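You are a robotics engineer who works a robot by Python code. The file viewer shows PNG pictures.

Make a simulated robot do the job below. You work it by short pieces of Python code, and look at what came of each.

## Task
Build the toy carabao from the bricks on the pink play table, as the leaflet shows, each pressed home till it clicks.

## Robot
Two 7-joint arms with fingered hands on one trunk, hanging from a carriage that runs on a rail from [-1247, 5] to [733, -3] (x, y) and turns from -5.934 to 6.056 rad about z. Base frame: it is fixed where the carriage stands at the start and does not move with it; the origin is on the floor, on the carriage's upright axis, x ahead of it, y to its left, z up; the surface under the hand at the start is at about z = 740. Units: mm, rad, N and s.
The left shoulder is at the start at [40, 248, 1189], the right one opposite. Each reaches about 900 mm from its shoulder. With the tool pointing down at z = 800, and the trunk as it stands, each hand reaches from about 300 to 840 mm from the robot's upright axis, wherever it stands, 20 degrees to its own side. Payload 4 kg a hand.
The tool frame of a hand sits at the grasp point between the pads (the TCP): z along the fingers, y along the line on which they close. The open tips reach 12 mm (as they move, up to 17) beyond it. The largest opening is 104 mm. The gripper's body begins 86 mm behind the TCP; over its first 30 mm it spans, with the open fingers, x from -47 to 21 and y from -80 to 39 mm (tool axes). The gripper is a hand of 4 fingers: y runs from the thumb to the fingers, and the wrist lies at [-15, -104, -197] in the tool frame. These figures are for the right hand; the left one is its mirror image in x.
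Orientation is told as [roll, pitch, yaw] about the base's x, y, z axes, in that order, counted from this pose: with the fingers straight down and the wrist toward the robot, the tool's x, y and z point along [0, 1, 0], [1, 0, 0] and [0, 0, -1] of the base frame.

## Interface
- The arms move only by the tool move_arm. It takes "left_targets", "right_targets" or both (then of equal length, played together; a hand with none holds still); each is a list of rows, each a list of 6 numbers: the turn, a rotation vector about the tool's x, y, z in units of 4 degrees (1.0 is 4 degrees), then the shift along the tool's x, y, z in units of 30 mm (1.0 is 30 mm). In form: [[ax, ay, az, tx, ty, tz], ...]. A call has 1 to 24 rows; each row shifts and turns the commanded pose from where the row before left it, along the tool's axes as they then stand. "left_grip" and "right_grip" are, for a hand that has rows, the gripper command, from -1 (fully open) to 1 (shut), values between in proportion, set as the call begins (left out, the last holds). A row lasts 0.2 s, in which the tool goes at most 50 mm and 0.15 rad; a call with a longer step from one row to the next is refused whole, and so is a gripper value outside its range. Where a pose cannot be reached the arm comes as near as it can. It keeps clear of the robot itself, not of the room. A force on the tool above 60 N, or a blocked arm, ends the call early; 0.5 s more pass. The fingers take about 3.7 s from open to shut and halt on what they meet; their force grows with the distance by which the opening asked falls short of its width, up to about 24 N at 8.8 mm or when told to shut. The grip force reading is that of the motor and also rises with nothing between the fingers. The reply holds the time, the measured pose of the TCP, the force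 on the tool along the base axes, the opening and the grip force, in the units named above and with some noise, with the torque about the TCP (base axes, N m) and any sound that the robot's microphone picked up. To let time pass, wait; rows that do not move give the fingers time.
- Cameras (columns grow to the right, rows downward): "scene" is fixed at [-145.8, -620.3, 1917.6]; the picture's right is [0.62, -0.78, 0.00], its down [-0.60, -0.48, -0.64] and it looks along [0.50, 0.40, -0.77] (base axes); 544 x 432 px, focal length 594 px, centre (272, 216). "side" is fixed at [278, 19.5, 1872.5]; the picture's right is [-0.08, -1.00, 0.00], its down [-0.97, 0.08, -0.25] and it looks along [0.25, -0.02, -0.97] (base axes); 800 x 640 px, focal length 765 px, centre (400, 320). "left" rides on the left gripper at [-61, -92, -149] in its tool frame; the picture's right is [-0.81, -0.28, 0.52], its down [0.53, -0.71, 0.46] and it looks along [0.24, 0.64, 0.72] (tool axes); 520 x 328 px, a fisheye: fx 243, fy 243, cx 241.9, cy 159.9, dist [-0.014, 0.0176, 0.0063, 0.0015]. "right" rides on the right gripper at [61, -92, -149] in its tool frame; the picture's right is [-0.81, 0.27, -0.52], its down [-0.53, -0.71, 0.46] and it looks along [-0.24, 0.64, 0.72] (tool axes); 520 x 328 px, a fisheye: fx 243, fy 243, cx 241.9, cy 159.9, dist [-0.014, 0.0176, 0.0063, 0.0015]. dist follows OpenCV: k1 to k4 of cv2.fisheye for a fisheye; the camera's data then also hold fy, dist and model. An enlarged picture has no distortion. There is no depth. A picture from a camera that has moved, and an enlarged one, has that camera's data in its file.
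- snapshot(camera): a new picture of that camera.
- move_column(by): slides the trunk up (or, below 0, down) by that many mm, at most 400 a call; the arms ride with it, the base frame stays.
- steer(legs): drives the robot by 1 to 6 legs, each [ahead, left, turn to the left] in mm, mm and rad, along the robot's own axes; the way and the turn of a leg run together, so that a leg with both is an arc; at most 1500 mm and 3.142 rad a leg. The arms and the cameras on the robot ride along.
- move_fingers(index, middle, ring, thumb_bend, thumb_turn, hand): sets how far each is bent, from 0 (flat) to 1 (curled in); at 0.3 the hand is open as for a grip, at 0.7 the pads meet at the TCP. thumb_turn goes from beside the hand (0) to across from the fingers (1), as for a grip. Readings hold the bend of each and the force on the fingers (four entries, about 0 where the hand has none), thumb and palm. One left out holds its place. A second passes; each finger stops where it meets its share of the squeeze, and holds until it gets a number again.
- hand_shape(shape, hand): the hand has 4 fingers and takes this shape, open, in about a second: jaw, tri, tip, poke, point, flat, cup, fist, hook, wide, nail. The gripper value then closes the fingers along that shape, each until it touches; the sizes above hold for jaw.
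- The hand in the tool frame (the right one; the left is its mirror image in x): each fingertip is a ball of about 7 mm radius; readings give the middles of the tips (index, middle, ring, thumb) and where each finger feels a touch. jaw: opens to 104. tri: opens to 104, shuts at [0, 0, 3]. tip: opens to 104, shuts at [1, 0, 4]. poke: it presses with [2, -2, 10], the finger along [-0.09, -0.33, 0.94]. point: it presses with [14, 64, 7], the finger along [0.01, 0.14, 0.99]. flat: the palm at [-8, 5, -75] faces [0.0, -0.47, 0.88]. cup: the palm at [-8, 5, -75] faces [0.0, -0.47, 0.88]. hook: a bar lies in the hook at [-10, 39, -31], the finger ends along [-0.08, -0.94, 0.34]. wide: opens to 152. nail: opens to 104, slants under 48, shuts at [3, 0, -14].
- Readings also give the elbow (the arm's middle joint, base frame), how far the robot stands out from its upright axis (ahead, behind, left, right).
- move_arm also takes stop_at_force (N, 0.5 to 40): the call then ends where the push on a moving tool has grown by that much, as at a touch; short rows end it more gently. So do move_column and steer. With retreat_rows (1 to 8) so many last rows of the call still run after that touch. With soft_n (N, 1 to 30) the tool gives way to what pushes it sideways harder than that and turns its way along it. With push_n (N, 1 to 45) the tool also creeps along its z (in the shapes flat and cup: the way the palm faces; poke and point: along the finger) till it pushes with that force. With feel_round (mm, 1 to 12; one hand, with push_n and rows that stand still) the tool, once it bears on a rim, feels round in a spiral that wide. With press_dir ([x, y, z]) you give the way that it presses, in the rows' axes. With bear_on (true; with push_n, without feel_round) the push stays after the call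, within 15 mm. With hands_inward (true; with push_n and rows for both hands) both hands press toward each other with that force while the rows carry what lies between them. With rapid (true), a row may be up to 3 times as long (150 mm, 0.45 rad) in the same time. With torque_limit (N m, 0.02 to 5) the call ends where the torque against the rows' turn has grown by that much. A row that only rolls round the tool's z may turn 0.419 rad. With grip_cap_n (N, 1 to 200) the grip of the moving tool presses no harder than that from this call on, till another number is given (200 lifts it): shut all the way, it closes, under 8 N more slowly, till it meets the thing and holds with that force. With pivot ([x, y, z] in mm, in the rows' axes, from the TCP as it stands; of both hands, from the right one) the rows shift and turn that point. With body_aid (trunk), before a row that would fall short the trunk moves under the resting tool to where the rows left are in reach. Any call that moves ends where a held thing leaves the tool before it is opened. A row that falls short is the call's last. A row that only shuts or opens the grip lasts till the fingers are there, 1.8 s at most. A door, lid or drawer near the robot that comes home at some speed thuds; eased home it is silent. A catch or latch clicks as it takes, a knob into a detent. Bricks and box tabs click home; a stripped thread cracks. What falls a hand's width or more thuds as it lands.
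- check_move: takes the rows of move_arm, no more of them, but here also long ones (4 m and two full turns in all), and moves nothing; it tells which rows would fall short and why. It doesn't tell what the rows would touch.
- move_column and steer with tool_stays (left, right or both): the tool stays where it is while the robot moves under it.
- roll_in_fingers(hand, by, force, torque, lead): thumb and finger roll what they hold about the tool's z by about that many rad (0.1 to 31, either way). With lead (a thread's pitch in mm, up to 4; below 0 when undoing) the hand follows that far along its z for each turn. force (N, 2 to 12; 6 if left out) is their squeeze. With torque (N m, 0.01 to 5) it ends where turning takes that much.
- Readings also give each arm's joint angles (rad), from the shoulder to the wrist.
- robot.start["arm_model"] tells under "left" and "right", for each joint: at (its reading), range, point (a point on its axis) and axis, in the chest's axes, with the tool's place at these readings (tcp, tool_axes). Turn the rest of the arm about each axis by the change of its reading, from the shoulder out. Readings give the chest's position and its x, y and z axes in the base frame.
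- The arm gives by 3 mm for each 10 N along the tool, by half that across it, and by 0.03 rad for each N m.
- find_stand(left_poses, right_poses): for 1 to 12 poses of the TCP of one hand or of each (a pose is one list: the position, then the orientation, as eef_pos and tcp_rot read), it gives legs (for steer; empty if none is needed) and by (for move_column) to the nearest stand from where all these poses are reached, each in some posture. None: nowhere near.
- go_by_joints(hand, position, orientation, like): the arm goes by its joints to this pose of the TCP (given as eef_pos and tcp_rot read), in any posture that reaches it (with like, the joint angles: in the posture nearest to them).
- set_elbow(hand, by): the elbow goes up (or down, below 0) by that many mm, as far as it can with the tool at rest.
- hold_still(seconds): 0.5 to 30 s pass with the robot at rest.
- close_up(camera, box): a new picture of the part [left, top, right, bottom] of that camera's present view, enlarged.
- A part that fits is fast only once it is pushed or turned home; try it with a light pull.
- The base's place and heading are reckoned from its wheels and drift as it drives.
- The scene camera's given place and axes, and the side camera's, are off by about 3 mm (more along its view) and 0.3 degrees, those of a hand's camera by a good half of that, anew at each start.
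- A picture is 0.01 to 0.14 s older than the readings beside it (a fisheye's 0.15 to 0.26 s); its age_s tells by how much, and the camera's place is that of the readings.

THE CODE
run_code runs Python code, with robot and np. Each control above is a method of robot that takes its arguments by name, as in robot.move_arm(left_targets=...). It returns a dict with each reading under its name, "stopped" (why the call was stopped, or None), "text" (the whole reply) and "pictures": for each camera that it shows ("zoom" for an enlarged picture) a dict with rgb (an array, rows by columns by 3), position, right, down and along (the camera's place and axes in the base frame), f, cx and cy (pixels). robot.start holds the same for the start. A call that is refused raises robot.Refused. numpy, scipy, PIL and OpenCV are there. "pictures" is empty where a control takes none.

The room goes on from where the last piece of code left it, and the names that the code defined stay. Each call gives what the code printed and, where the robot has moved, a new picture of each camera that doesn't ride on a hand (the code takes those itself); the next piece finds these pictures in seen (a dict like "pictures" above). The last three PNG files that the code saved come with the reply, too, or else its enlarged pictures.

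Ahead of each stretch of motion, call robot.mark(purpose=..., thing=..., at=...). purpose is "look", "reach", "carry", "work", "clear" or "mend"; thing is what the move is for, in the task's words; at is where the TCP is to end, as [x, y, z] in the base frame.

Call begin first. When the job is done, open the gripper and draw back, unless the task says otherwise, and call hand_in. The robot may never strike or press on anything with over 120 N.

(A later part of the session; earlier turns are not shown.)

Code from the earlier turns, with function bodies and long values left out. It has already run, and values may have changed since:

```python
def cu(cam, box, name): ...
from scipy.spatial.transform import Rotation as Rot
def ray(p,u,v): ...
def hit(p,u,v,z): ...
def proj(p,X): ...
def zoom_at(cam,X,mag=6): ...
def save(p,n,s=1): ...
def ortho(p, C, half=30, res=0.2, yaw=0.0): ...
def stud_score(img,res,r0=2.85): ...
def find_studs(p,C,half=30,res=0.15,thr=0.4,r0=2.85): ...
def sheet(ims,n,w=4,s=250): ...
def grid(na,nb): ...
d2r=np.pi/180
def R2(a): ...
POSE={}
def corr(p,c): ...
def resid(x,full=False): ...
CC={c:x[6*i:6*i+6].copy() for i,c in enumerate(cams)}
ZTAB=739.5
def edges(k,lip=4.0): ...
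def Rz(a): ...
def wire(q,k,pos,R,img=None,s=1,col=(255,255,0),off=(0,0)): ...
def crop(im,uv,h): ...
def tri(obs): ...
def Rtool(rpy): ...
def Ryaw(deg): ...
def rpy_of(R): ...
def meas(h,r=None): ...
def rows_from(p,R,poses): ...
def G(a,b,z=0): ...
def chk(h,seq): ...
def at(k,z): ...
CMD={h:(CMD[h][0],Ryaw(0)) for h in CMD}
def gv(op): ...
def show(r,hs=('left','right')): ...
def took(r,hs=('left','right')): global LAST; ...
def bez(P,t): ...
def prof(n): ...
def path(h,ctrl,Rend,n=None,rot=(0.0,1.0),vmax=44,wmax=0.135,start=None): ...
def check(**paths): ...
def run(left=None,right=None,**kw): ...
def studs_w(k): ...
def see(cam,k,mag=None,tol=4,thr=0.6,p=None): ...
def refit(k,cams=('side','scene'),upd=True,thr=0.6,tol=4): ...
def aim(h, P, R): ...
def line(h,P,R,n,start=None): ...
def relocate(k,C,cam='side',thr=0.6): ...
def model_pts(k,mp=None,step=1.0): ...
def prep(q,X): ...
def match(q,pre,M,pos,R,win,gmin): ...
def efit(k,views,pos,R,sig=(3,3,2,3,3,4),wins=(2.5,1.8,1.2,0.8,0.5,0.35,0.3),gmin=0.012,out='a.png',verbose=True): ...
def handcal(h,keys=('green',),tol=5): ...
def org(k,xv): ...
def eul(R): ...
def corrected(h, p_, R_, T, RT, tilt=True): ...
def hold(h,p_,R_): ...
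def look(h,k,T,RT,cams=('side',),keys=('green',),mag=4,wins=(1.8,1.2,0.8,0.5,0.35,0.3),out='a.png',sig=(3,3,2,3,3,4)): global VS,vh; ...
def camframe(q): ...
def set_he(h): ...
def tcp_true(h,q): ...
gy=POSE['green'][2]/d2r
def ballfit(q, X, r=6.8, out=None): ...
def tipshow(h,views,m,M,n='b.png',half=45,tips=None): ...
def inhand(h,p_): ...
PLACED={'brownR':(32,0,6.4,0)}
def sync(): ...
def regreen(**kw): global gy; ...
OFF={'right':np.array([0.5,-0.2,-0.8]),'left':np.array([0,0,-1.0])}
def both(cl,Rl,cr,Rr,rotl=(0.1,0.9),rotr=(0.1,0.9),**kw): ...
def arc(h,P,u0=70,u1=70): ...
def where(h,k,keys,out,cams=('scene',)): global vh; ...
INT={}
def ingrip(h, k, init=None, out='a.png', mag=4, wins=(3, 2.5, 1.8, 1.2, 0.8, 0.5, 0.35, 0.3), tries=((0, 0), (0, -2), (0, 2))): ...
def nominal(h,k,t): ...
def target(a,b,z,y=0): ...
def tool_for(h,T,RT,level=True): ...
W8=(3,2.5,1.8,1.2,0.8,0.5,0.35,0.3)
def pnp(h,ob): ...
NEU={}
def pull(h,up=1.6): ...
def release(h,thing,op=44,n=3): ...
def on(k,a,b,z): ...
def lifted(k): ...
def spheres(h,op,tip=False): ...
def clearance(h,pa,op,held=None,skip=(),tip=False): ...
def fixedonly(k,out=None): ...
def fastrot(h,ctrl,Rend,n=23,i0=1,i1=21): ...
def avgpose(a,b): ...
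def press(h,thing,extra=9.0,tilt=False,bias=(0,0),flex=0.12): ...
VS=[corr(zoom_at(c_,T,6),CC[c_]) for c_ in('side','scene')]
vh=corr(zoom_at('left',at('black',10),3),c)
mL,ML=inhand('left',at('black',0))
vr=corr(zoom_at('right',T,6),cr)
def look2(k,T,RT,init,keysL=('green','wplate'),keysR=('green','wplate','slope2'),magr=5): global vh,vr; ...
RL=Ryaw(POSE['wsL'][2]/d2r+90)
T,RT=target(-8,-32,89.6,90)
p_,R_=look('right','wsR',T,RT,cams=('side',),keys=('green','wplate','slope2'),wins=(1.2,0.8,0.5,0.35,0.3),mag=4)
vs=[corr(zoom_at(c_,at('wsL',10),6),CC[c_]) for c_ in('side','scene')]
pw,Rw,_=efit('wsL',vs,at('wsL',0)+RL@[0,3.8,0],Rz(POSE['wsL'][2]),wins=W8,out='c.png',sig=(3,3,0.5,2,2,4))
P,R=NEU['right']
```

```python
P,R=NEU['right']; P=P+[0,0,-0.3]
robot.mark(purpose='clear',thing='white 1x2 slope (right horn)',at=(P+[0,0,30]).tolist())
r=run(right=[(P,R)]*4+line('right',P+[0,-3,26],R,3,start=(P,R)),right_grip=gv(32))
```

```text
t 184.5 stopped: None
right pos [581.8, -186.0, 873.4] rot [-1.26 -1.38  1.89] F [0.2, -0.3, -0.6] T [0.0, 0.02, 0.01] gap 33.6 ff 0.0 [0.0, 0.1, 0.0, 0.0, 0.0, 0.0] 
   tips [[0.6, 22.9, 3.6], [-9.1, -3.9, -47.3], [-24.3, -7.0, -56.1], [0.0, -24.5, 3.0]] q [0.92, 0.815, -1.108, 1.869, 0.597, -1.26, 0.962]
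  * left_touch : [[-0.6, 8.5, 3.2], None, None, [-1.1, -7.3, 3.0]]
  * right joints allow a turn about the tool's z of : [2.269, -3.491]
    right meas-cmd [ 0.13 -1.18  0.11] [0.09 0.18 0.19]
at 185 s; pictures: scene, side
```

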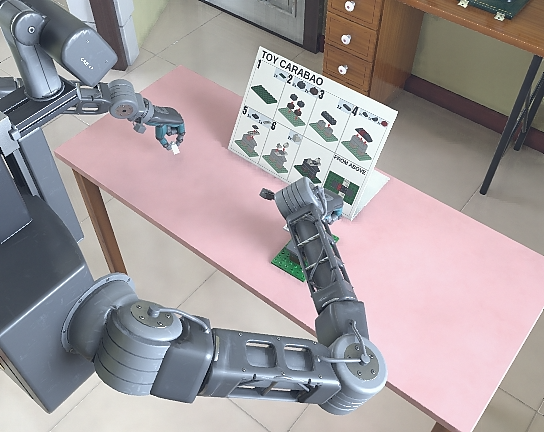

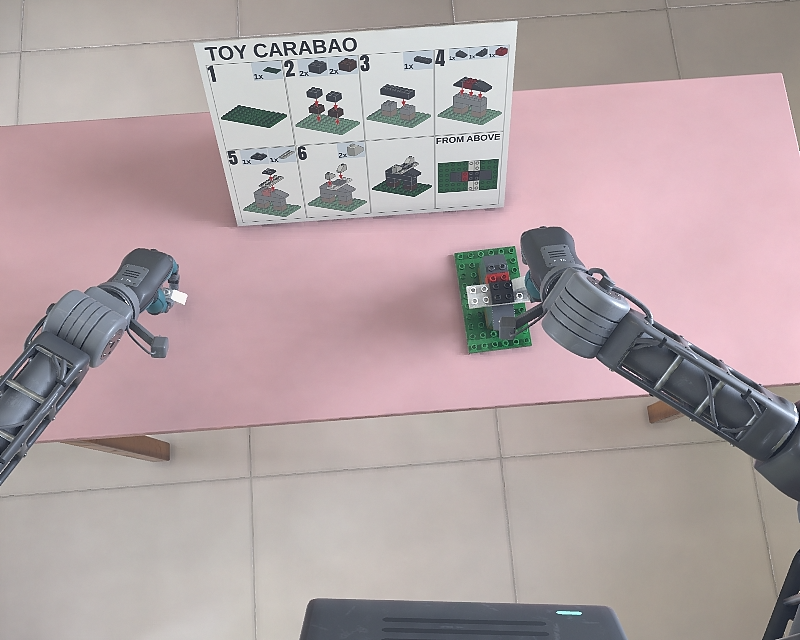

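```python
regreen(tol=6); regreen(); T,RT=target(-8,32,89.6,-90)
OFF['left']=np.array([-0.5,1.3,-0.5])
PLt,RLt=tool_for('left',T,RT); print(PLt,rpy_of(RLt)/d2r,rpy_of(tool_for('left',T,RT,False)[1])/d2r)
by=Rz(gy*d2r)@np.array([0,1.,0]); H=PLt+by*3.5+[0,0,10]
s0=CMD['left'][0]; s1=CMD['right'][0]
pl=path('left',[s0+[0,-20,50],s0+[-10,-150,95],H+[0,120,25],H+[0,5,20],H],RLt,rot=(0.1,0.8))
ER=np.array([555,-420,880.])
pr=path('right',[s1+[0,-20,18],ER+[0,80,10],ER],Ryaw(-2),n=10)
pl+=[pl[-1]]*2; pr+=[pr[-1]]*(len(pl)-len(pr))
print(len(pl),[round(float(np.linalg.norm(a[0]-b[0]))) for a,b in zip(pl,pr)])
c1=clearance('left',pl,14,'wsL',tip=True); c2=clearance('right',pr,40,None,tip=True); print(check(left=pl,right=pr))
save(zoom_at('right',G(-12,-20,95),3),'a.png')
```

```text
green side 29 [-0.13 -0.14]
  green scene 14 [-0.63  0.59]
green change [-0.65 -0.23] -0.9
  green side 27 [0.01 0.02]
  green scene 14 [-0.02  0.01]
green change [ 0. -0.] -0.0
[ 576.94 -115.88  847.33] [0.   0.   3.43] [ 0.36 -0.99  3.43]
18 [524, 536, 545, 542, 535, 528, 520, 505, 478, 439, 398, 362, 334, 317, 310, 309, 309, 309]
clearance left {'wplate': (6.4, 17), 'black': (2.2, 17), 'red': (13.1, 17), 'slope3': (13.3, 15), 'slope2': (20.3, 15)}
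clearance right {'wsR': (16.8, 0)}
check: 18 rows; every row is in reach
True
at 185 s; pictures: scene, side, a.png
```

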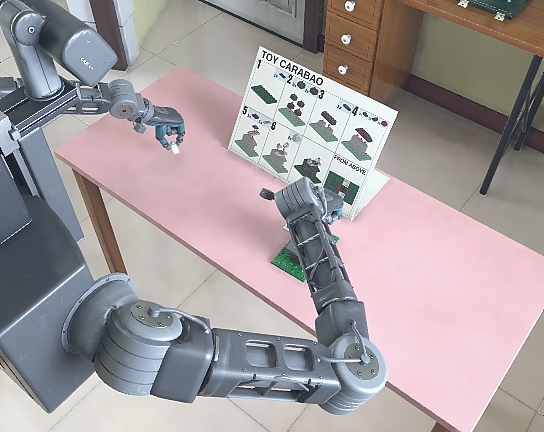

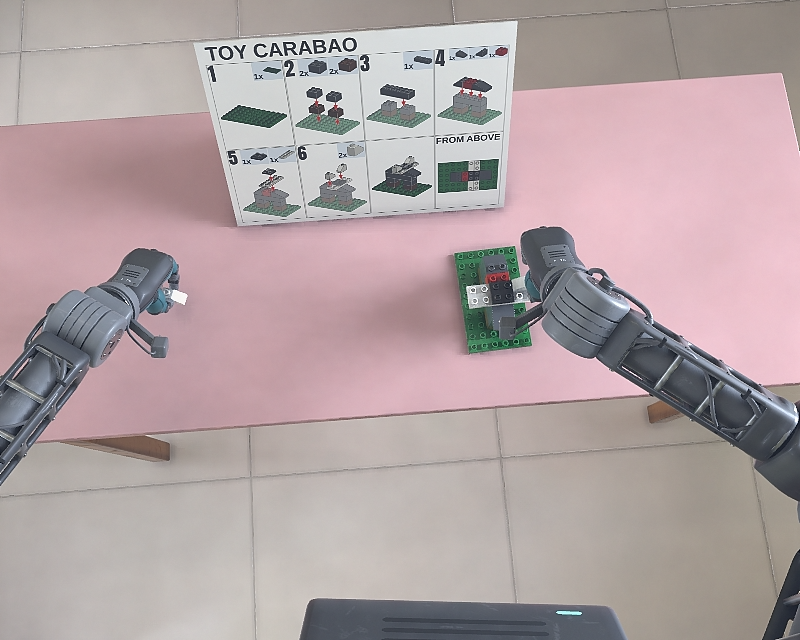

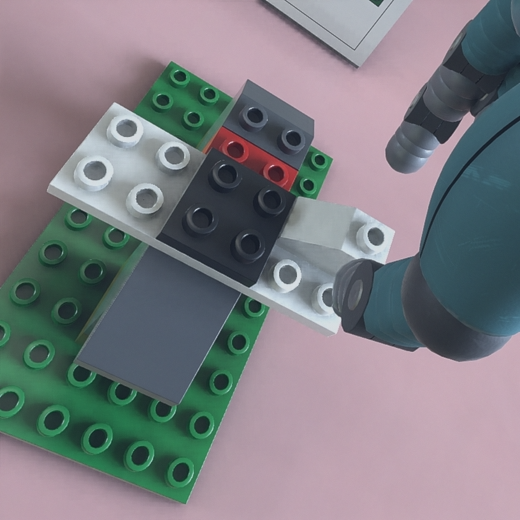

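```python
ER=np.array([550,-420,825.])
pr=path('right',[s1+[0,-25,15],ER+[0,70,55],ER],Ryaw(-2),n=11); pr+=[pr[-1]]*(len(pl)-len(pr))
c2=clearance('right',pr,70,None,tip=True)
if c2>8 and check(left=pl,right=pr):
    robot.mark(purpose='carry',thing='white 1x2 slope (left horn)',at=H.tolist())
    r=run(left=pl,right=pr,right_grip=-1)
```

```text
clearance right {}
check: 18 rows; every row is in reach
t 188.2 stopped: None
left pos [577.0, -112.3, 856.4] rot [ 0.4  -0.11  3.32] F [0.5, 0.7, -0.4] T [0.01, -0.01, 0.0] gap 13.5 ff 10.9 [9.6, 0.0, 0.0, 0.0, 9.6, 0.1] 
   tips [[-1.1, 13.2, 4.2], [8.5, -2.2, -58.2], [24.7, -5.2, -65.3], [0.7, -11.8, 1.7]] q [1.251, 0.023, -1.553, 1.314, 0.614, -1.389, 1.438]
right pos [551.7, -420.9, 826.2] rot [ 0.06 -0.17 -1.72] F [0.7, 0.5, 0.6] T [-0.01, 0.01, 0.01] gap 96.8 ff 0.1 [0.1, 0.0, 0.1, 0.0, 0.1, 0.1] 
   tips [[0.1, 57.1, 3.1], [-9.5, -3.8, -46.6], [-24.3, -7.0, -56.1], [-0.2, -59.4, 2.1]] q [0.737, 1.295, -1.051, 1.77, 0.897, -0.78, 0.693]
  * left_mean force : [-0.27, -0.21, 0.15]
  * left_touch : [[-0.8, 9.3, 3.9], None, None, [-0.2, -6.9, 3.1]]
  * right_mean force : [0.2, -0.39, -0.05]
  * left joints allow a turn about the tool's z of : [2.094, -0.873]
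  * right joints allow a turn about the tool's z of : [2.618, -2.967]
    left meas-cmd [ 0.2   0.08 -0.93] [ 0.41 -0.09 -0.1 ]
    right meas-cmd [ 1.7 -0.9  1.2] [ 0.05 -0.17  0.28]
at 188 s; pictures: scene, side
```

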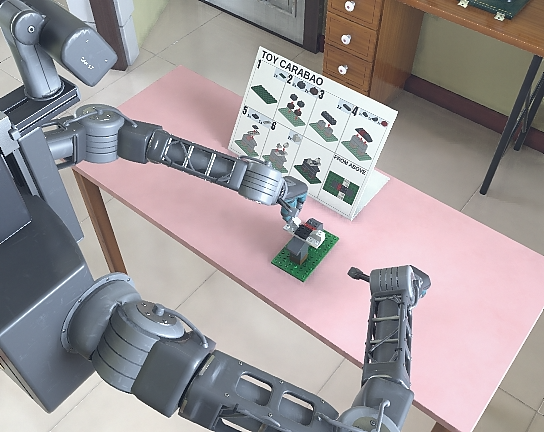

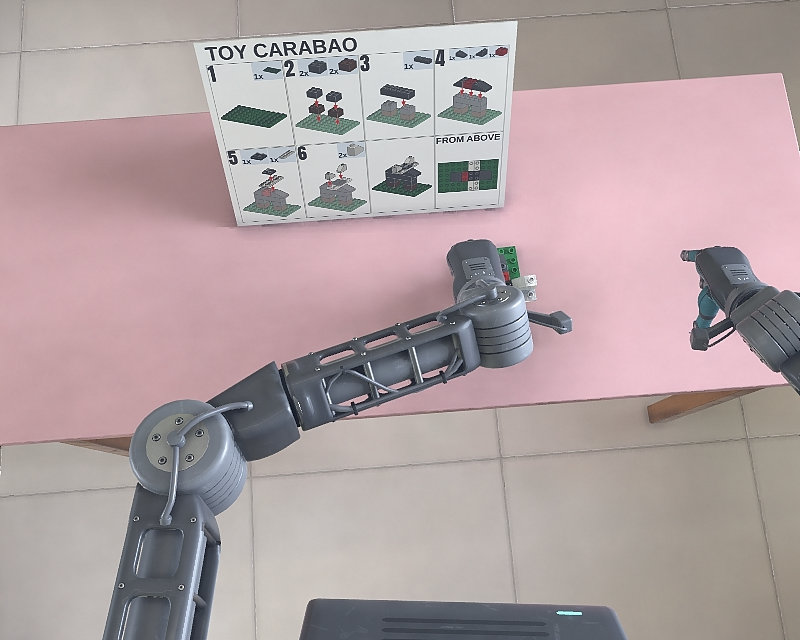

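```python
regreen(); T,RT=target(-8,32,89.6,-90)
def lookL():
    global vh,vr,mL,ML,VS
    vh=corr(zoom_at('left',T+[0,0,14],4),handcal('left',('green','wplate','slope2','wsR'))); mL,ML=tcp_true('left',vh)
    pe=mL+ML@INT['left'][0]; Re=ML@INT['left'][1]; print('by in-hand: off',pe-T,eul(Re@RT.T),'true-cmd',mL-CMD['left'][0])
    vr=corr(zoom_at('right',T+[0,0,14],6),handcal('right',('green','wplate','slope2','wsR')))
    VS=[corr(zoom_at(c_,T+[0,0,14],6),CC[c_]) for c_ in('side','scene')]
    p1,R1,n=efit('wsL',[vh,vr],pe,Re,wins=(1.2,0.8,0.5,0.35,0.3),out='a.png'); print('off',p1-T,'rot',eul(R1@RT.T),'in hand',ML.T@(p1-mL))
    sheet([('',v['rgb']) for v in VS],'b.png',2,600)
    return p1,R1,pe,Re
p_,R_,pe,Re=lookL()
```

```text
green side 4 [ 0.06 -0.05]
  green scene 32 [ 0.02 -0.04]
green change [ 0.03 -0.05] 0.01
pnp left 47 c [-1.3   1.68  0.41  0.    0.24 -0.15] rms 0.096
by in-hand: off [-1.1   2.45  9.44] [-0.51  0.85 -0.2 ] true-cmd [-1.46  0.24 -1.06]
pnp right 53 c [ 0.21 -0.91  1.32  0.03  0.25 -0.14] rms 0.104
fit wsL dx [ 0.48 -0.46 -1.25 -1.55  0.22 -3.3 ] sd [0.06 0.05 0.1  0.32 0.24 0.21] inliers [(81, 211), (21, 211)]
off [-0.67  1.74  8.2 ] rot [-2.07  1.03 -3.52] in hand [-2.28  0.89 18.98]
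at 193 s; pictures: a.png, b.png
```

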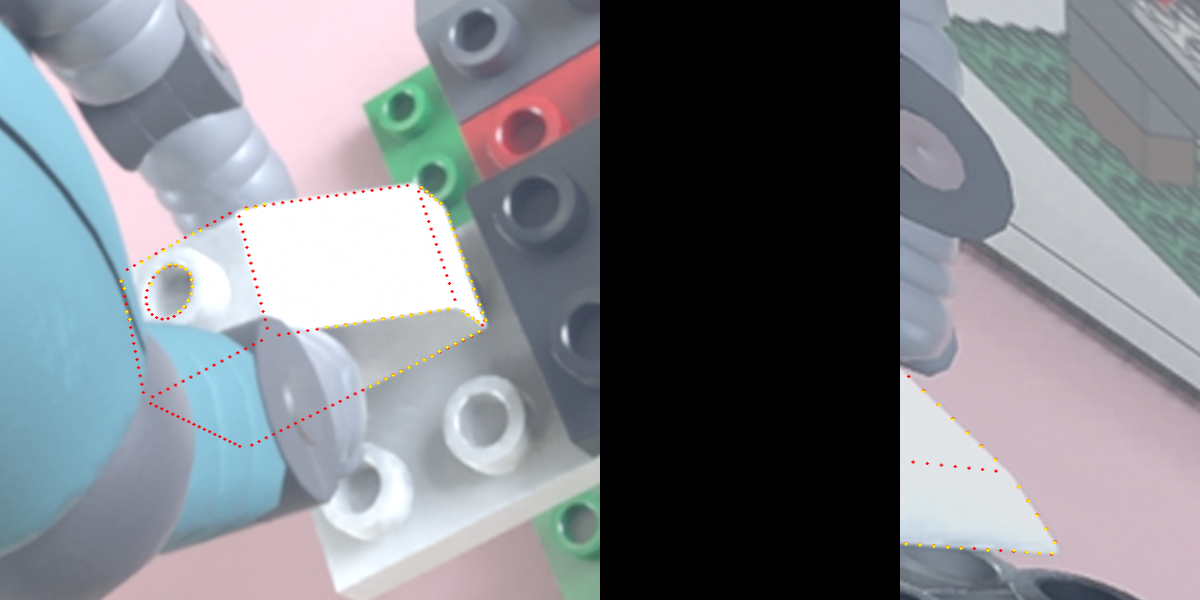

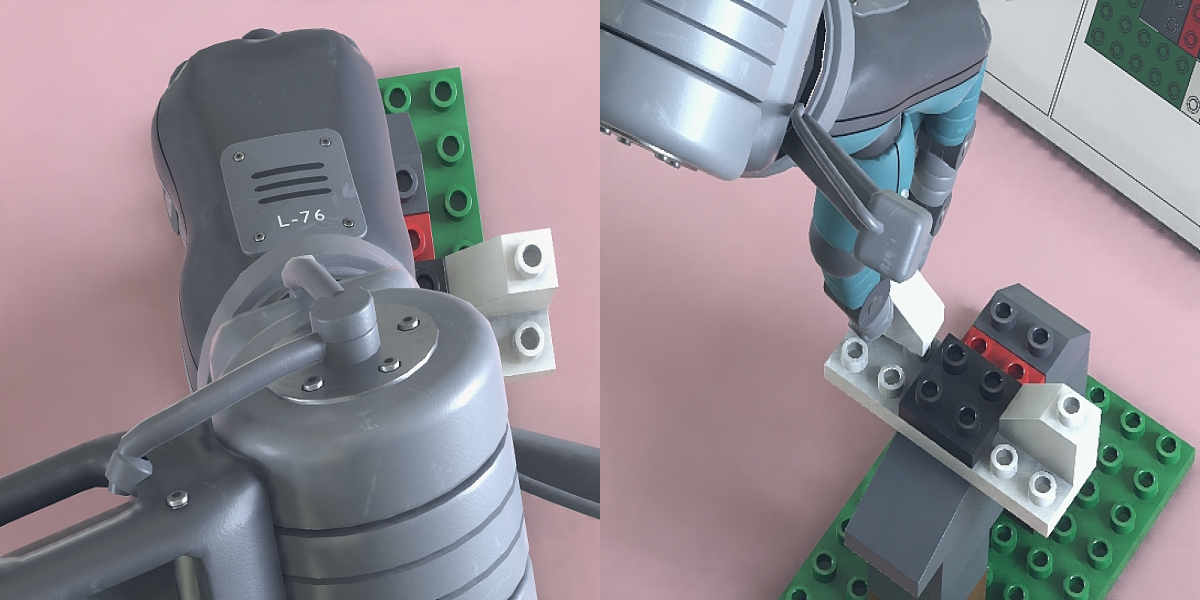

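```python
def lookL():
    global vh,vr,mL,ML,VS
    vh=corr(zoom_at('left',T+[0,0,14],4),handcal('left',('green','wplate','slope2','wsR'))); mL,ML=tcp_true('left',vh)
    pe=mL+ML@INT['left'][0]; Re=ML@INT['left'][1]; print('by in-hand: off',pe-T,eul(Re@RT.T),'true-cmd',mL-CMD['left'][0])
    vr=corr(zoom_at('right',T+[0,0,14],3.5),handcal('right',('green','wplate','slope2','wsR')))
    VS=[corr(zoom_at(c_,T+[0,0,14],6),CC[c_]) for c_ in('scene',)]
    for nm,vv in(('hand',[vh]),('hand+scene',[vh]+VS),('all',[vh,vr]+VS)):
        p1,R1,n=efit('wsL',vv,pe,Re,wins=(1.5,1.2,0.8,0.5,0.35,0.3),out='a.png' if nm=='all' else None); print(nm,'off',p1-T,'rot',eul(R1@RT.T),'in hand',ML.T@(p1-mL))
    return p1,R1,pe,Re
p_,R_,pe,Re=lookL()
# reference: the same fits on the seated right horn
T2,RT2=target(-8,-32,89.6,90)
p2,R2_,n=efit('wsR',[corr(zoom_at(c_,T2+[0,0,10],6),CC[c_]) for c_ in('side','scene')],T2,RT2,wins=(1.2,0.8,0.5,0.3),out='b.png'); print('wsR',p2-T2,eul(R2_@RT2.T))
```

```text
pnp left 48 c [-1.35  1.67  0.46  0.01  0.26 -0.15] rms 0.102
by in-hand: off [-1.06  2.46  9.41] [-0.52  0.86 -0.21] true-cmd [-1.42  0.26 -1.09]
pnp right 56 c [ 0.23 -0.92  1.32  0.04  0.25 -0.15] rms 0.116
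fit wsL dx [-0.13 -0.55 -0.   -1.21 -1.28  2.41] sd [0.28 0.16 0.47 0.35 0.26 0.29] inliers [(85, 211)]
hand off [-0.97  1.71  9.41] rot [-1.76 -0.39  2.2 ] in hand [-2.31  0.56 17.73]
fit wsL dx [-0.16 -0.55  0.02 -1.23 -1.15  2.53] sd [0.2  0.12 0.34 0.28 0.26 0.24] inliers [(87, 211), (11, 211)]
hand+scene off [-1.02  1.7   9.43] rot [-1.78 -0.26  2.32] in hand [-2.31  0.51 17.71]
fit wsL dx [ 0.54 -0.15 -1.24 -1.66 -0.84  2.05] sd [0.07 0.05 0.11 0.29 0.26 0.19] inliers [(84, 211), (6, 211), (8, 211)]
all off [-0.37  2.04  8.18] rot [-2.19  0.05  1.83] in hand [-2.01  1.17 18.97]
fit wsR dx [-0.02 -0.3   0.01  0.84 -0.39 -0.05] sd [0.03 0.02 0.05 0.12 0.12 0.11] inliers [(124, 211), (148, 224)]
wsR [ 0.05 -0.16  0.01] [ 0.84 -0.39 -0.06]
at 199 s; pictures: a.png, b.png
```

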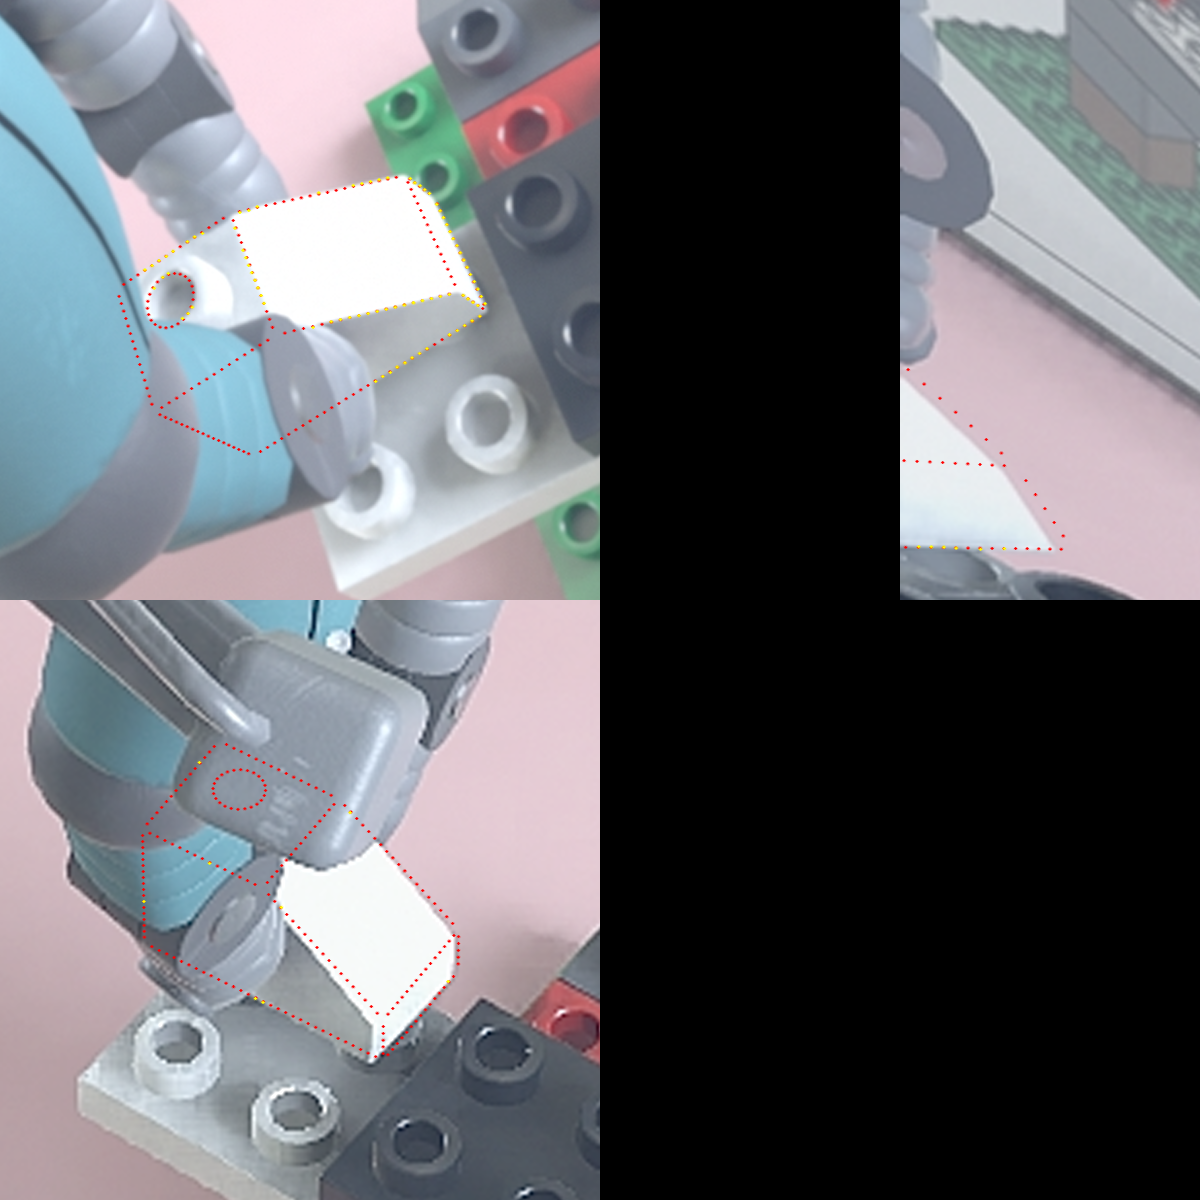

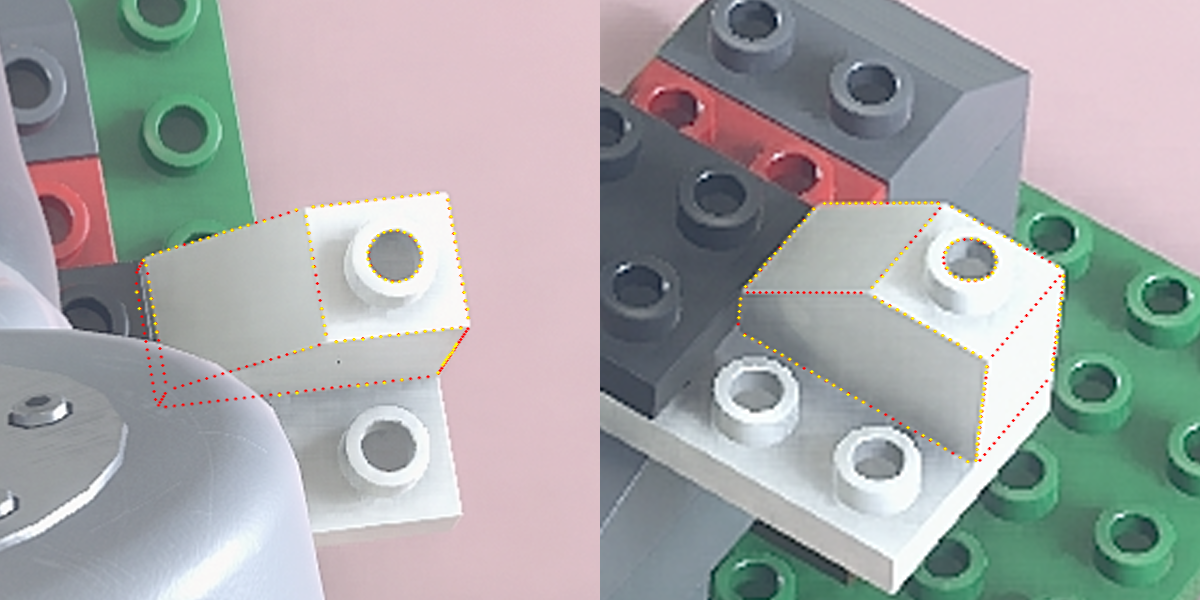

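```python
p_=T+np.array([-0.9,1.85,9.2]); R_=Rot.from_rotvec(np.array([-1.3,0.3,-0.4])*d2r).as_matrix()@RT
D=RT@R_.T; P=CMD['left'][0]+(T+D@(mL-p_))-mL; R=D@CMD['left'][1]
E=P+[0,0,5.6]+by*0.4
robot.mark(purpose='carry',thing='white 1x2 slope (left horn)',at=E.tolist())
r=run(left=line('left',E,R,4)+[(E,R)]*2,left_grip=1,grip_cap_n=9)
```

```text
t 199.9 stopped: None
left pos [576.7, -114.4, 854.1] rot [ 0.97 -0.34  3.72] F [0.3, 0.2, 0.2] T [0.0, 0.0, 0.02] gap 12.8 ff 9.1 [8.4, 0.0, 0.1, 0.1, 8.3, 0.0] 
   tips [[-1.1, 13.2, 4.2], [8.5, -1.5, -59.0], [24.8, -4.2, -66.4], [-0.2, -13.3, 2.5]] q [1.25, 0.005, -1.559, 1.292, 0.609, -1.398, 1.442]
  * left_mean force : [-0.19, -0.01, -0.09]
  * left_touch : [[-0.5, 8.1, 3.9], None, None, [-0.8, -7.2, 2.8]]
  * right_mean force : [-0.14, -0.31, -0.5]
  * left joints allow a turn about the tool's z of : [2.094, -0.873]
    left meas-cmd [-0.87 -0.15  0.33] [-0.31  0.02 -0.1 ]
at 200 s; pictures: scene, side
```

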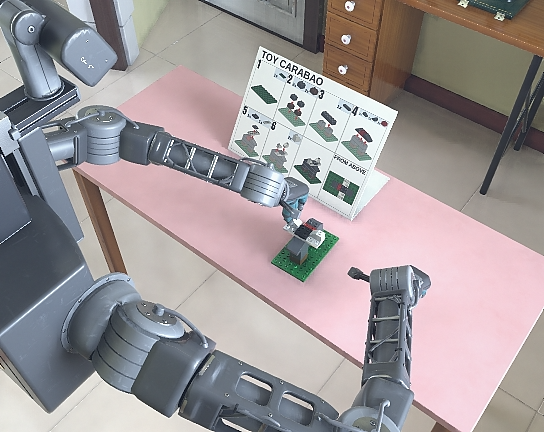

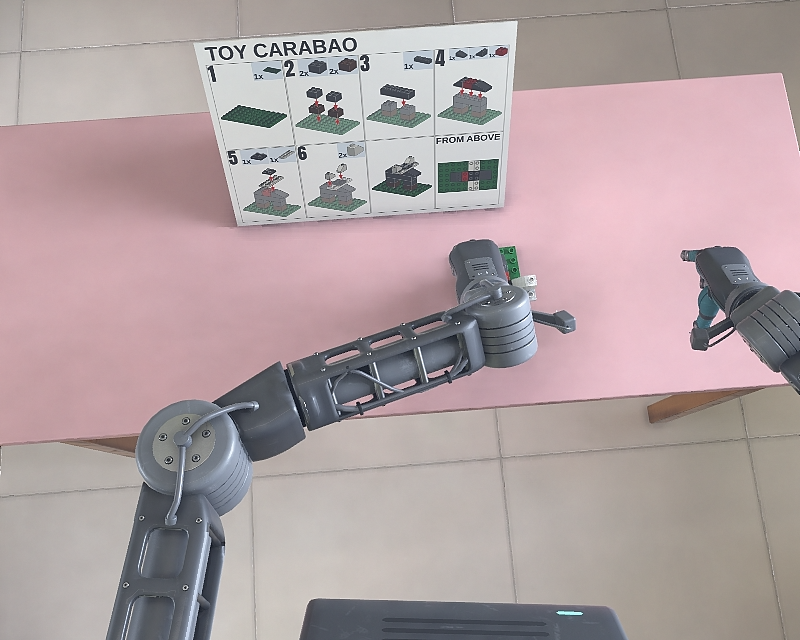

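```python
def lookL():
    global vh,vr,mL,ML,VS
    q=zoom_at('left',T+[0,0,14],4); VS=[corr(zoom_at(c_,T+[0,0,14],6),CC[c_]) for c_ in('scene',)]
    vh=corr(q,handcal('left',('green','wplate','slope2','wsR'))); mL,ML=tcp_true('left',vh)
    pe=mL+ML@INT['left'][0]; Re=ML@INT['left'][1]; print('by in-hand: off',pe-T,eul(Re@RT.T),'true-cmd',mL-CMD['left'][0])
    for nm,vv in(('hand',[vh]),('all',[vh]+VS)):
        p1,R1,n=efit('wsL',vv,pe,Re,wins=(1.5,1.2,0.8,0.5,0.35,0.3),out='a.png' if nm=='all' else None); print(nm,'off',p1-T,'rot',eul(R1@RT.T),'in hand',ML.T@(p1-mL))
    return p1,R1,pe,Re
p_,R_,pe,Re=lookL()
p_,R_,pe,Re=lookL()
```

```text
pnp left 46 c [-1.98  2.61  0.41  0.07  0.31 -0.08] rms 0.094
by in-hand: off [-0.53  0.5   7.17] [0.17 0.79 0.31] true-cmd [-1.7  -0.06  0.25]
fit wsL dx [-0.46 -0.37  0.44 -0.62 -1.43 -0.79] sd [0.26 0.16 0.46 0.41 0.28 0.28] inliers [(84, 211)]
hand off [-0.75  0.03  7.61] rot [-0.45 -0.65 -0.48] in hand [-2.    0.26 17.29]
fit wsL dx [ 0.2  -0.2  -0.82 -0.96 -0.81 -0.6 ] sd [0.19 0.13 0.3  0.32 0.24 0.22] inliers [(57, 211), (66, 211)]
all off [-0.2   0.14  6.35] rot [-0.79 -0.03 -0.3 ] in hand [-1.93  0.82 18.55]
pnp left 47 c [-1.78  2.81  0.44  0.12  0.26 -0.08] rms 0.102
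by in-hand: off [-0.59  0.49  7.09] [0.19 0.72 0.3 ] true-cmd [-1.78 -0.08  0.16]
fit wsL dx [-0.5  -0.37  0.52 -0.84 -1.5  -0.86] sd [0.27 0.17 0.48 0.42 0.28 0.29] inliers [(78, 211)]
hand off [-0.85 -0.02  7.61] rot [-0.65 -0.78 -0.55] in hand [-2.04  0.23 17.2 ]
fit wsL dx [-0.11 -0.31 -0.24 -2.46 -1.19 -1.5 ] sd [0.19 0.13 0.31 0.35 0.26 0.27] inliers [(71, 211), (44, 211)]
all off [-0.51 -0.24  6.86] rot [-2.27 -0.5  -1.2 ] in hand [-2.28  0.55 17.95]
at 205 s; pictures: a.png
```

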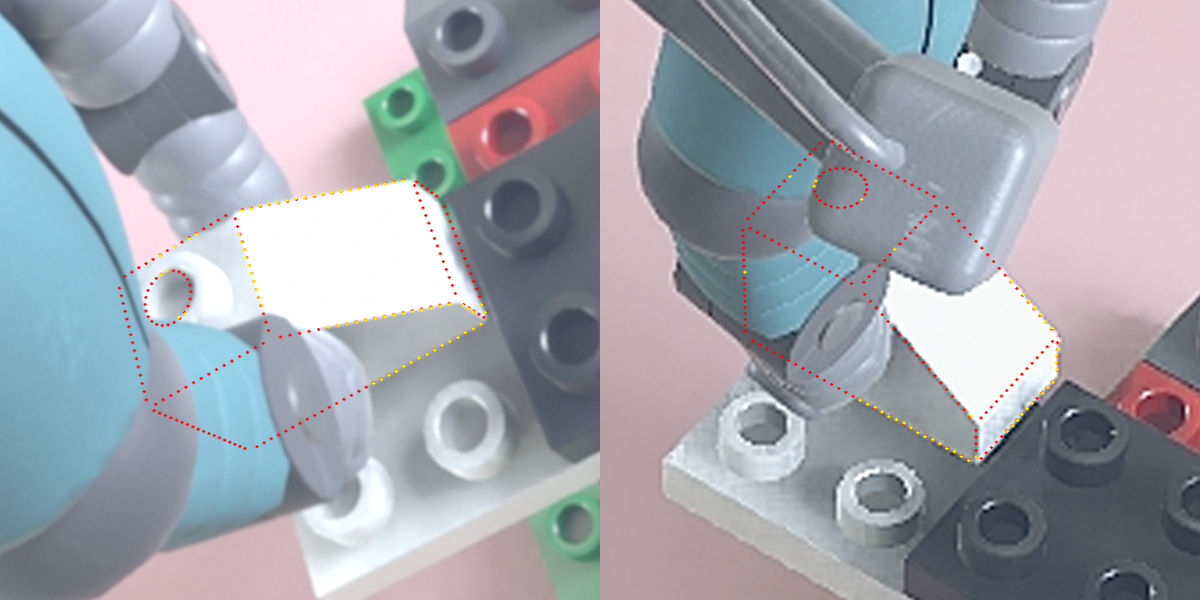

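```python
P=CMD['left'][0]-np.array([-0.4,0.05,6.7]); R=CMD['left'][1]; NEU['left']=(P,R)
uL=P-np.array([40,248,0]); uL[2]=0; uL/=np.linalg.norm(uL)
pl=[(P+[0,0,z]+by*o-uL*0.12*max(0,2-z),R) for z,o in ((6.2,0.4),(5.0,0.3),(3.8,0.15),(2.5,0.1),(1.0,0),(-1,0),(-3,0),(-5,0),(-6,0))]
robot.mark(purpose='work',thing='white 1x2 slope (left horn)',at=P.tolist())
r=run(left=pl); print(r.get('heard'))
```

```text
t 207.0 stopped: None
left pos [577.4, -113.5, 844.7] rot [ 1.49 -0.63  3.78] F [-0.3, 1.4, 9.9] T [-0.02, 0.01, 0.03] gap 13.3 ff 9.6 [8.5, 0.0, 0.0, 0.1, 10.0, 0.1] 
   tips [[-1.4, 12.4, 2.7], [8.5, -1.5, -59.0], [24.8, -4.2, -66.4], [-0.2, -13.3, 2.5]] q [1.237, -0.003, -1.567, 1.279, 0.592, -1.393, 1.445]
  * left_touch : [[-0.4, 8.7, 2.5], None, None, [-0.3, -8.0, 2.8]]
  * left joints allow a turn about the tool's z of : [2.094, -0.873]
  * heard : click
    left meas-cmd [0.22 0.26 3.63] [ 0.23 -0.23 -0.04]
click
at 207 s; pictures: scene, side
```

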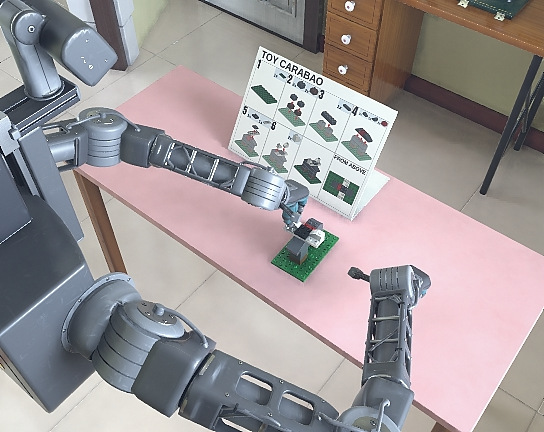

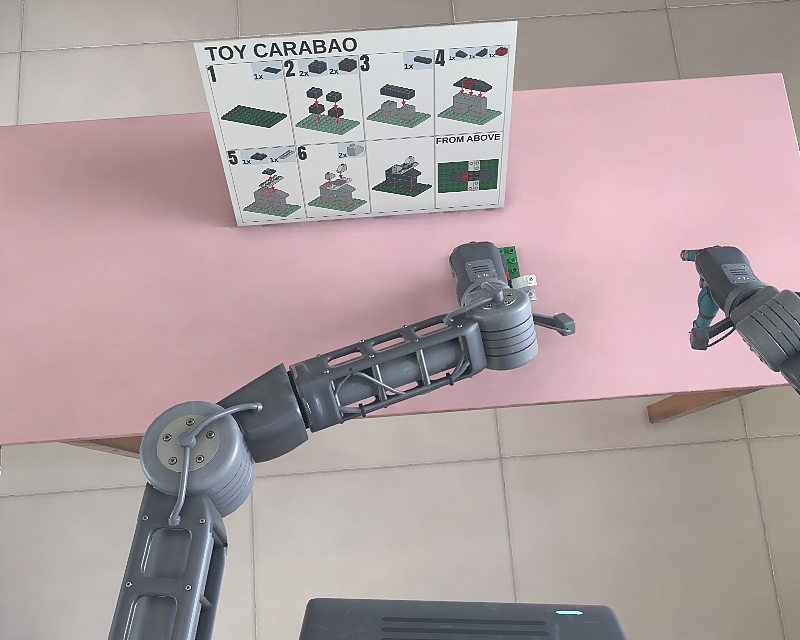

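```python
regreen(); T,RT=target(-8,32,89.6,-90)
vh=corr(zoom_at('left',T+[0,-20,10],3),handcal('left',('green','slope2'))); mL,ML=tcp_true('left',vh)
VS=[corr(zoom_at('scene',T+[0,-20,0],6),CC['scene'])]
for k,t in(('wsL',(-8,32,89.6,-90)),('wplate',PLACED['wplate']),('wsR',PLACED['wsR'])):
    T2,RT2=target(*t)
    p1,R1,n=efit(k,[vh]+VS,T2,RT2,wins=(1.5,1.2,0.8,0.5,0.35,0.3),out={'wsL':'a.png','wplate':'b.png','wsR':'c.png'}[k]); print(k,'off',p1-T2,'rot',eul(R1@RT2.T),'in hand',ML.T@(p1-mL))
```

```text
green side 4 [-0.    0.21]
  green scene 32 [-0.02  0.25]
green change [-0.01  0.24] -0.03
pnp left 46 c [-0.46  2.41 -0.12 -0.08  0.32 -0.14] rms 0.117
fit wsL dx [-0.6  -0.72  0.83 -4.67 -0.08 -2.31] sd [0.3  0.2  0.45 0.45 0.29 0.28] inliers [(61, 211), (49, 211)]
wsL off [-0.6  -1.5   0.86] rot [-4.67 -0.17 -2.3 ] in hand [-3.57 -0.32 16.02]
fit wplate dx [ 0.1  -0.01  0.43 -1.17 -0.05 -0.11] sd [0.03 0.02 0.06 0.08 0.14 0.04] inliers [(215, 645), (289, 681)]
wplate off [ 0.1  -0.07  0.43] rot [-1.17 -0.05 -0.11] in hand [-34.1   -8.4   22.16]
fit wsR dx [ 0.7   0.7   0.16 -0.82 -0.6   0.46] sd [0.06 0.03 0.09 0.13 0.14 0.15] inliers [(83, 191), (140, 224)]
wsR off [0.8  0.56 0.16] rot [-0.82 -0.6   0.46] in hand [-65.58  -0.4   15.49]
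at 211 s; pictures: a.png, b.png, c.png
```

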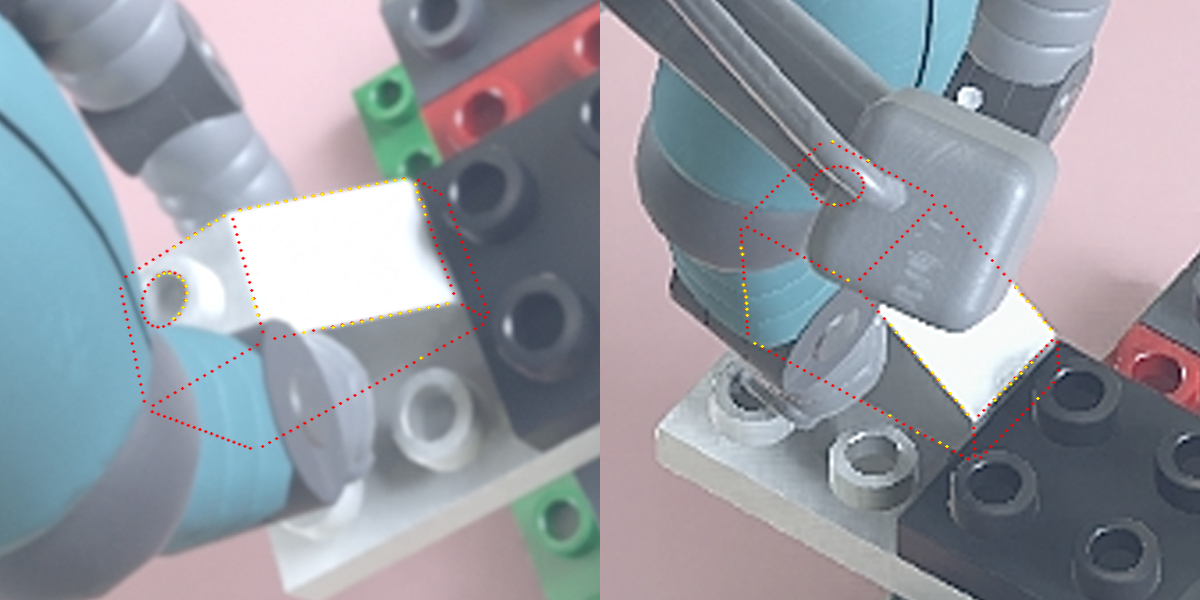

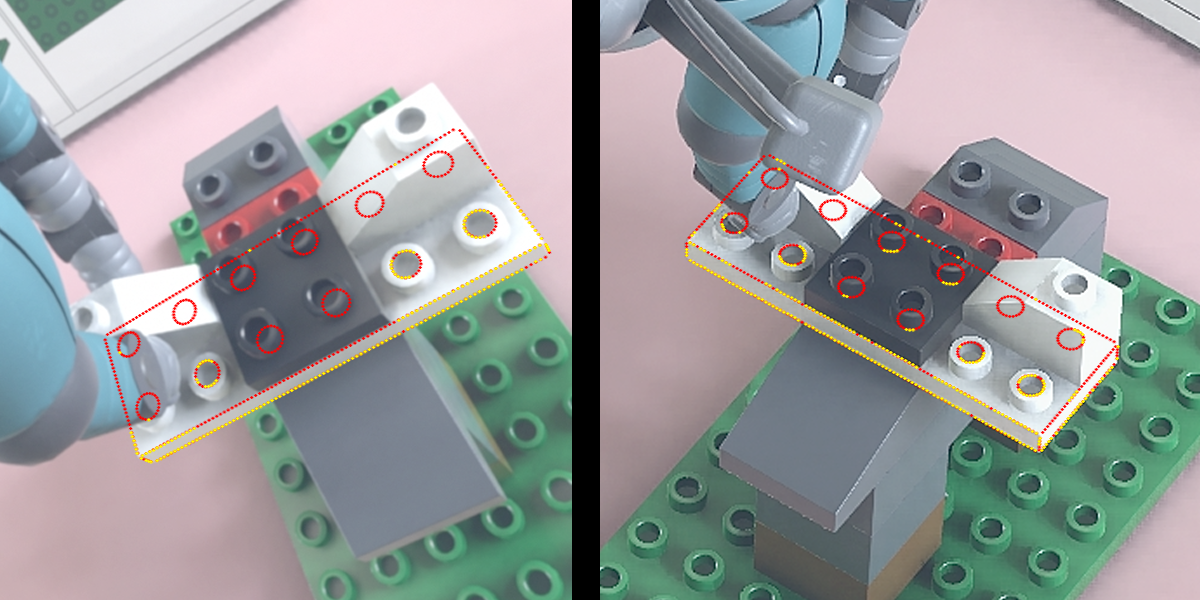

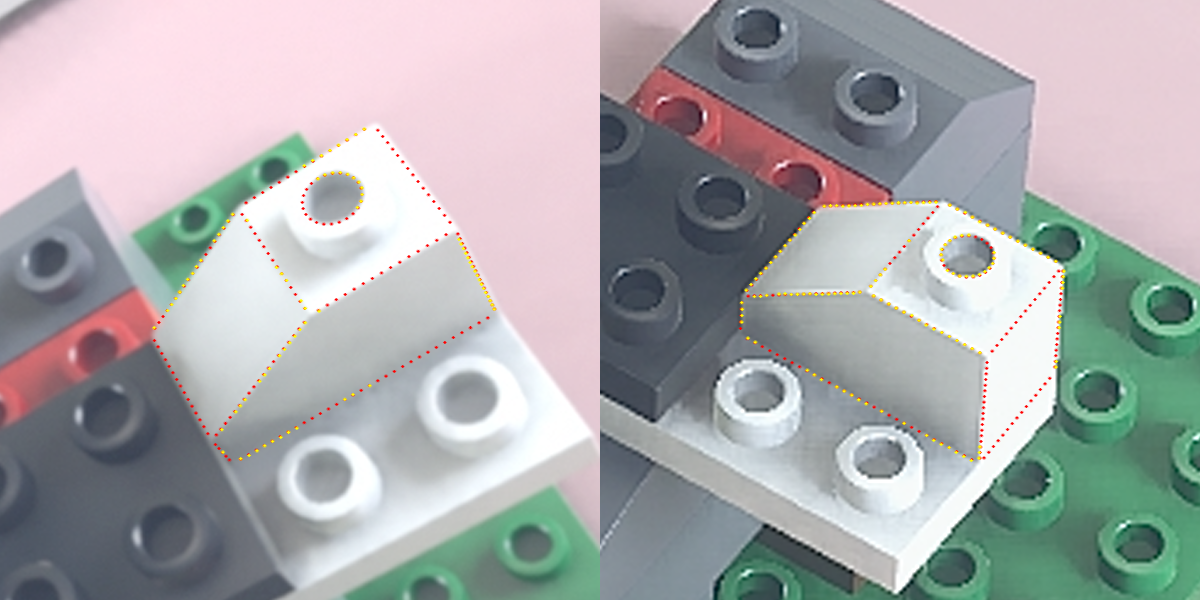

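```python
PLACED['wsL']=(-8,32,89.6,-90); sync()
robot.mark(purpose='work',thing='white 1x2 slope (left horn), light pull',at=(NEU['left'][0]+[0,0,1.2]).tolist())
r=pull('left',1.2)
```

```text
t 211.9 stopped: None
left pos [576.2, -115.5, 846.2] rot [ 1.55 -0.57  3.84] F [0.5, -0.7, -0.6] T [0.01, -0.03, -0.04] gap 12.8 ff 8.6 [6.8, 0.0, 0.0, 0.1, 7.0, 0.0] 
   tips [[-1.9, 13.1, 3.7], [8.5, -1.5, -59.0], [24.8, -4.2, -66.4], [-2.8, -12.7, 2.5]] q [1.239, -0.005, -1.564, 1.278, 0.595, -1.396, 1.44]
  * left_touch : [[-1.3, 8.3, 3.6], None, None, [-1.7, -7.4, 2.9]]
  * left joints allow a turn about the tool's z of : [2.094, -0.873]
    left meas-cmd [-1.77 -1.2  -2.07] [ 0.28 -0.17  0.02]
at 212 s; pictures: scene, side
```

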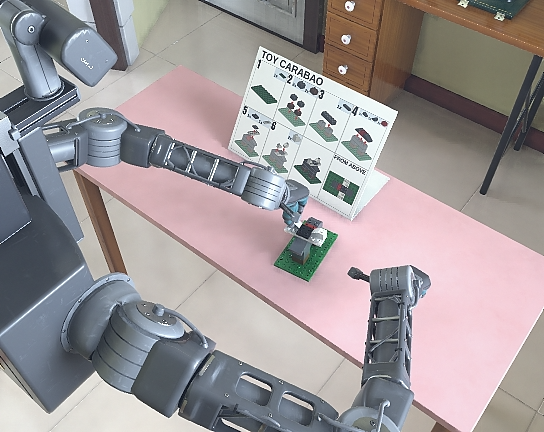

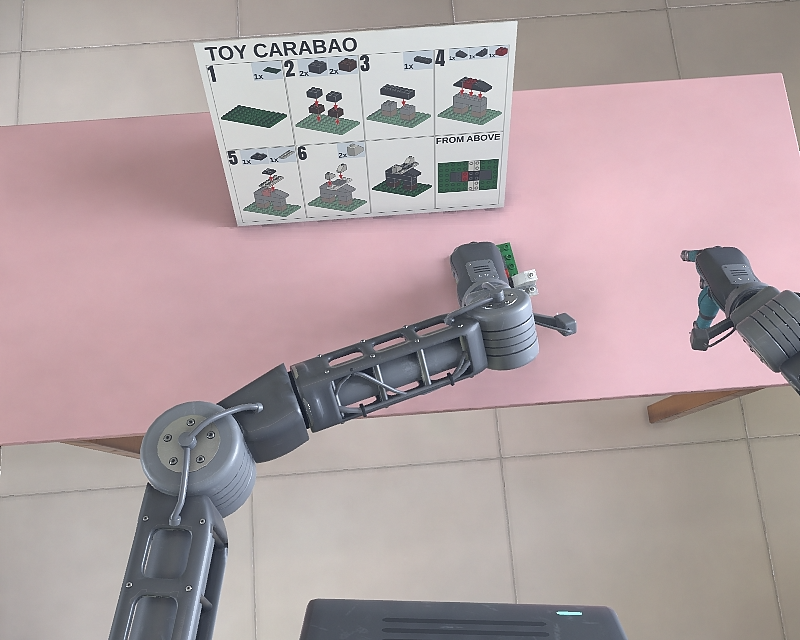

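```python
vg=[corr(zoom_at(c_,G(0,0,30),5),CC[c_]) for c_ in('side','scene')]
pg_,Rg,_=efit('green',vg,G(0,0,0),Rz(gy*d2r),out='c.png',wins=(3.5,2.5,1.5,0.8,0.5,0.3)); print('green',pg_-G(0,0,0),eul(Rg@Rz(-gy*d2r)))
vg=[corr(zoom_at(c_,G(-8,0,90),6),CC[c_]) for c_ in('side','scene')]
for k in('wplate','black','wsR','wsL'):
    a,b,z,y=PLACED[k]; p0=pg_+Rg@[a,b,z]; Rk=Rg@Rz(y*d2r)
    p1,R1,_=efit(k,vg,p0,Rk,wins=(1.5,0.8,0.5,0.3),out='a.png' if k=='wplate' else None,verbose=False); print(k,'lift',round(p0[2]-ZTAB-z,2),'off seat',Rg.T@(p1-p0),eul(R1@Rk.T))
sheet([('',zoom_at('left',T+[0,-10,10],3)['rgb']),('',zoom_at('right',G(-8,-16,75),6)['rgb'])],'b.png',2,700)
```

```text
fit green dx [ 3.68  2.05 -4.7   1.26 -0.11  2.97] sd [0.04 0.02 0.06 0.06 0.04 0.02] inliers [(148, 2217), (149, 2217)]
green [ 3.69  2.12 -4.7 ] [ 1.25 -0.14  2.97]
wplate lift -4.77 off seat [-0.28  0.29 -0.46] [1.9  3.13 1.28]
black lift -4.77 off seat [-1.48 -1.42  0.67] [-2.63 -0.46  1.9 ]
wsR lift -5.44 off seat [ 0.2  -0.7   1.68] [ 1.18 -4.41  0.38]
wsL lift -4.05 off seat [0.02 0.05 2.11] [-1.95 -0.99  0.35]
at 216 s; pictures: c.png, a.png, b.png
```

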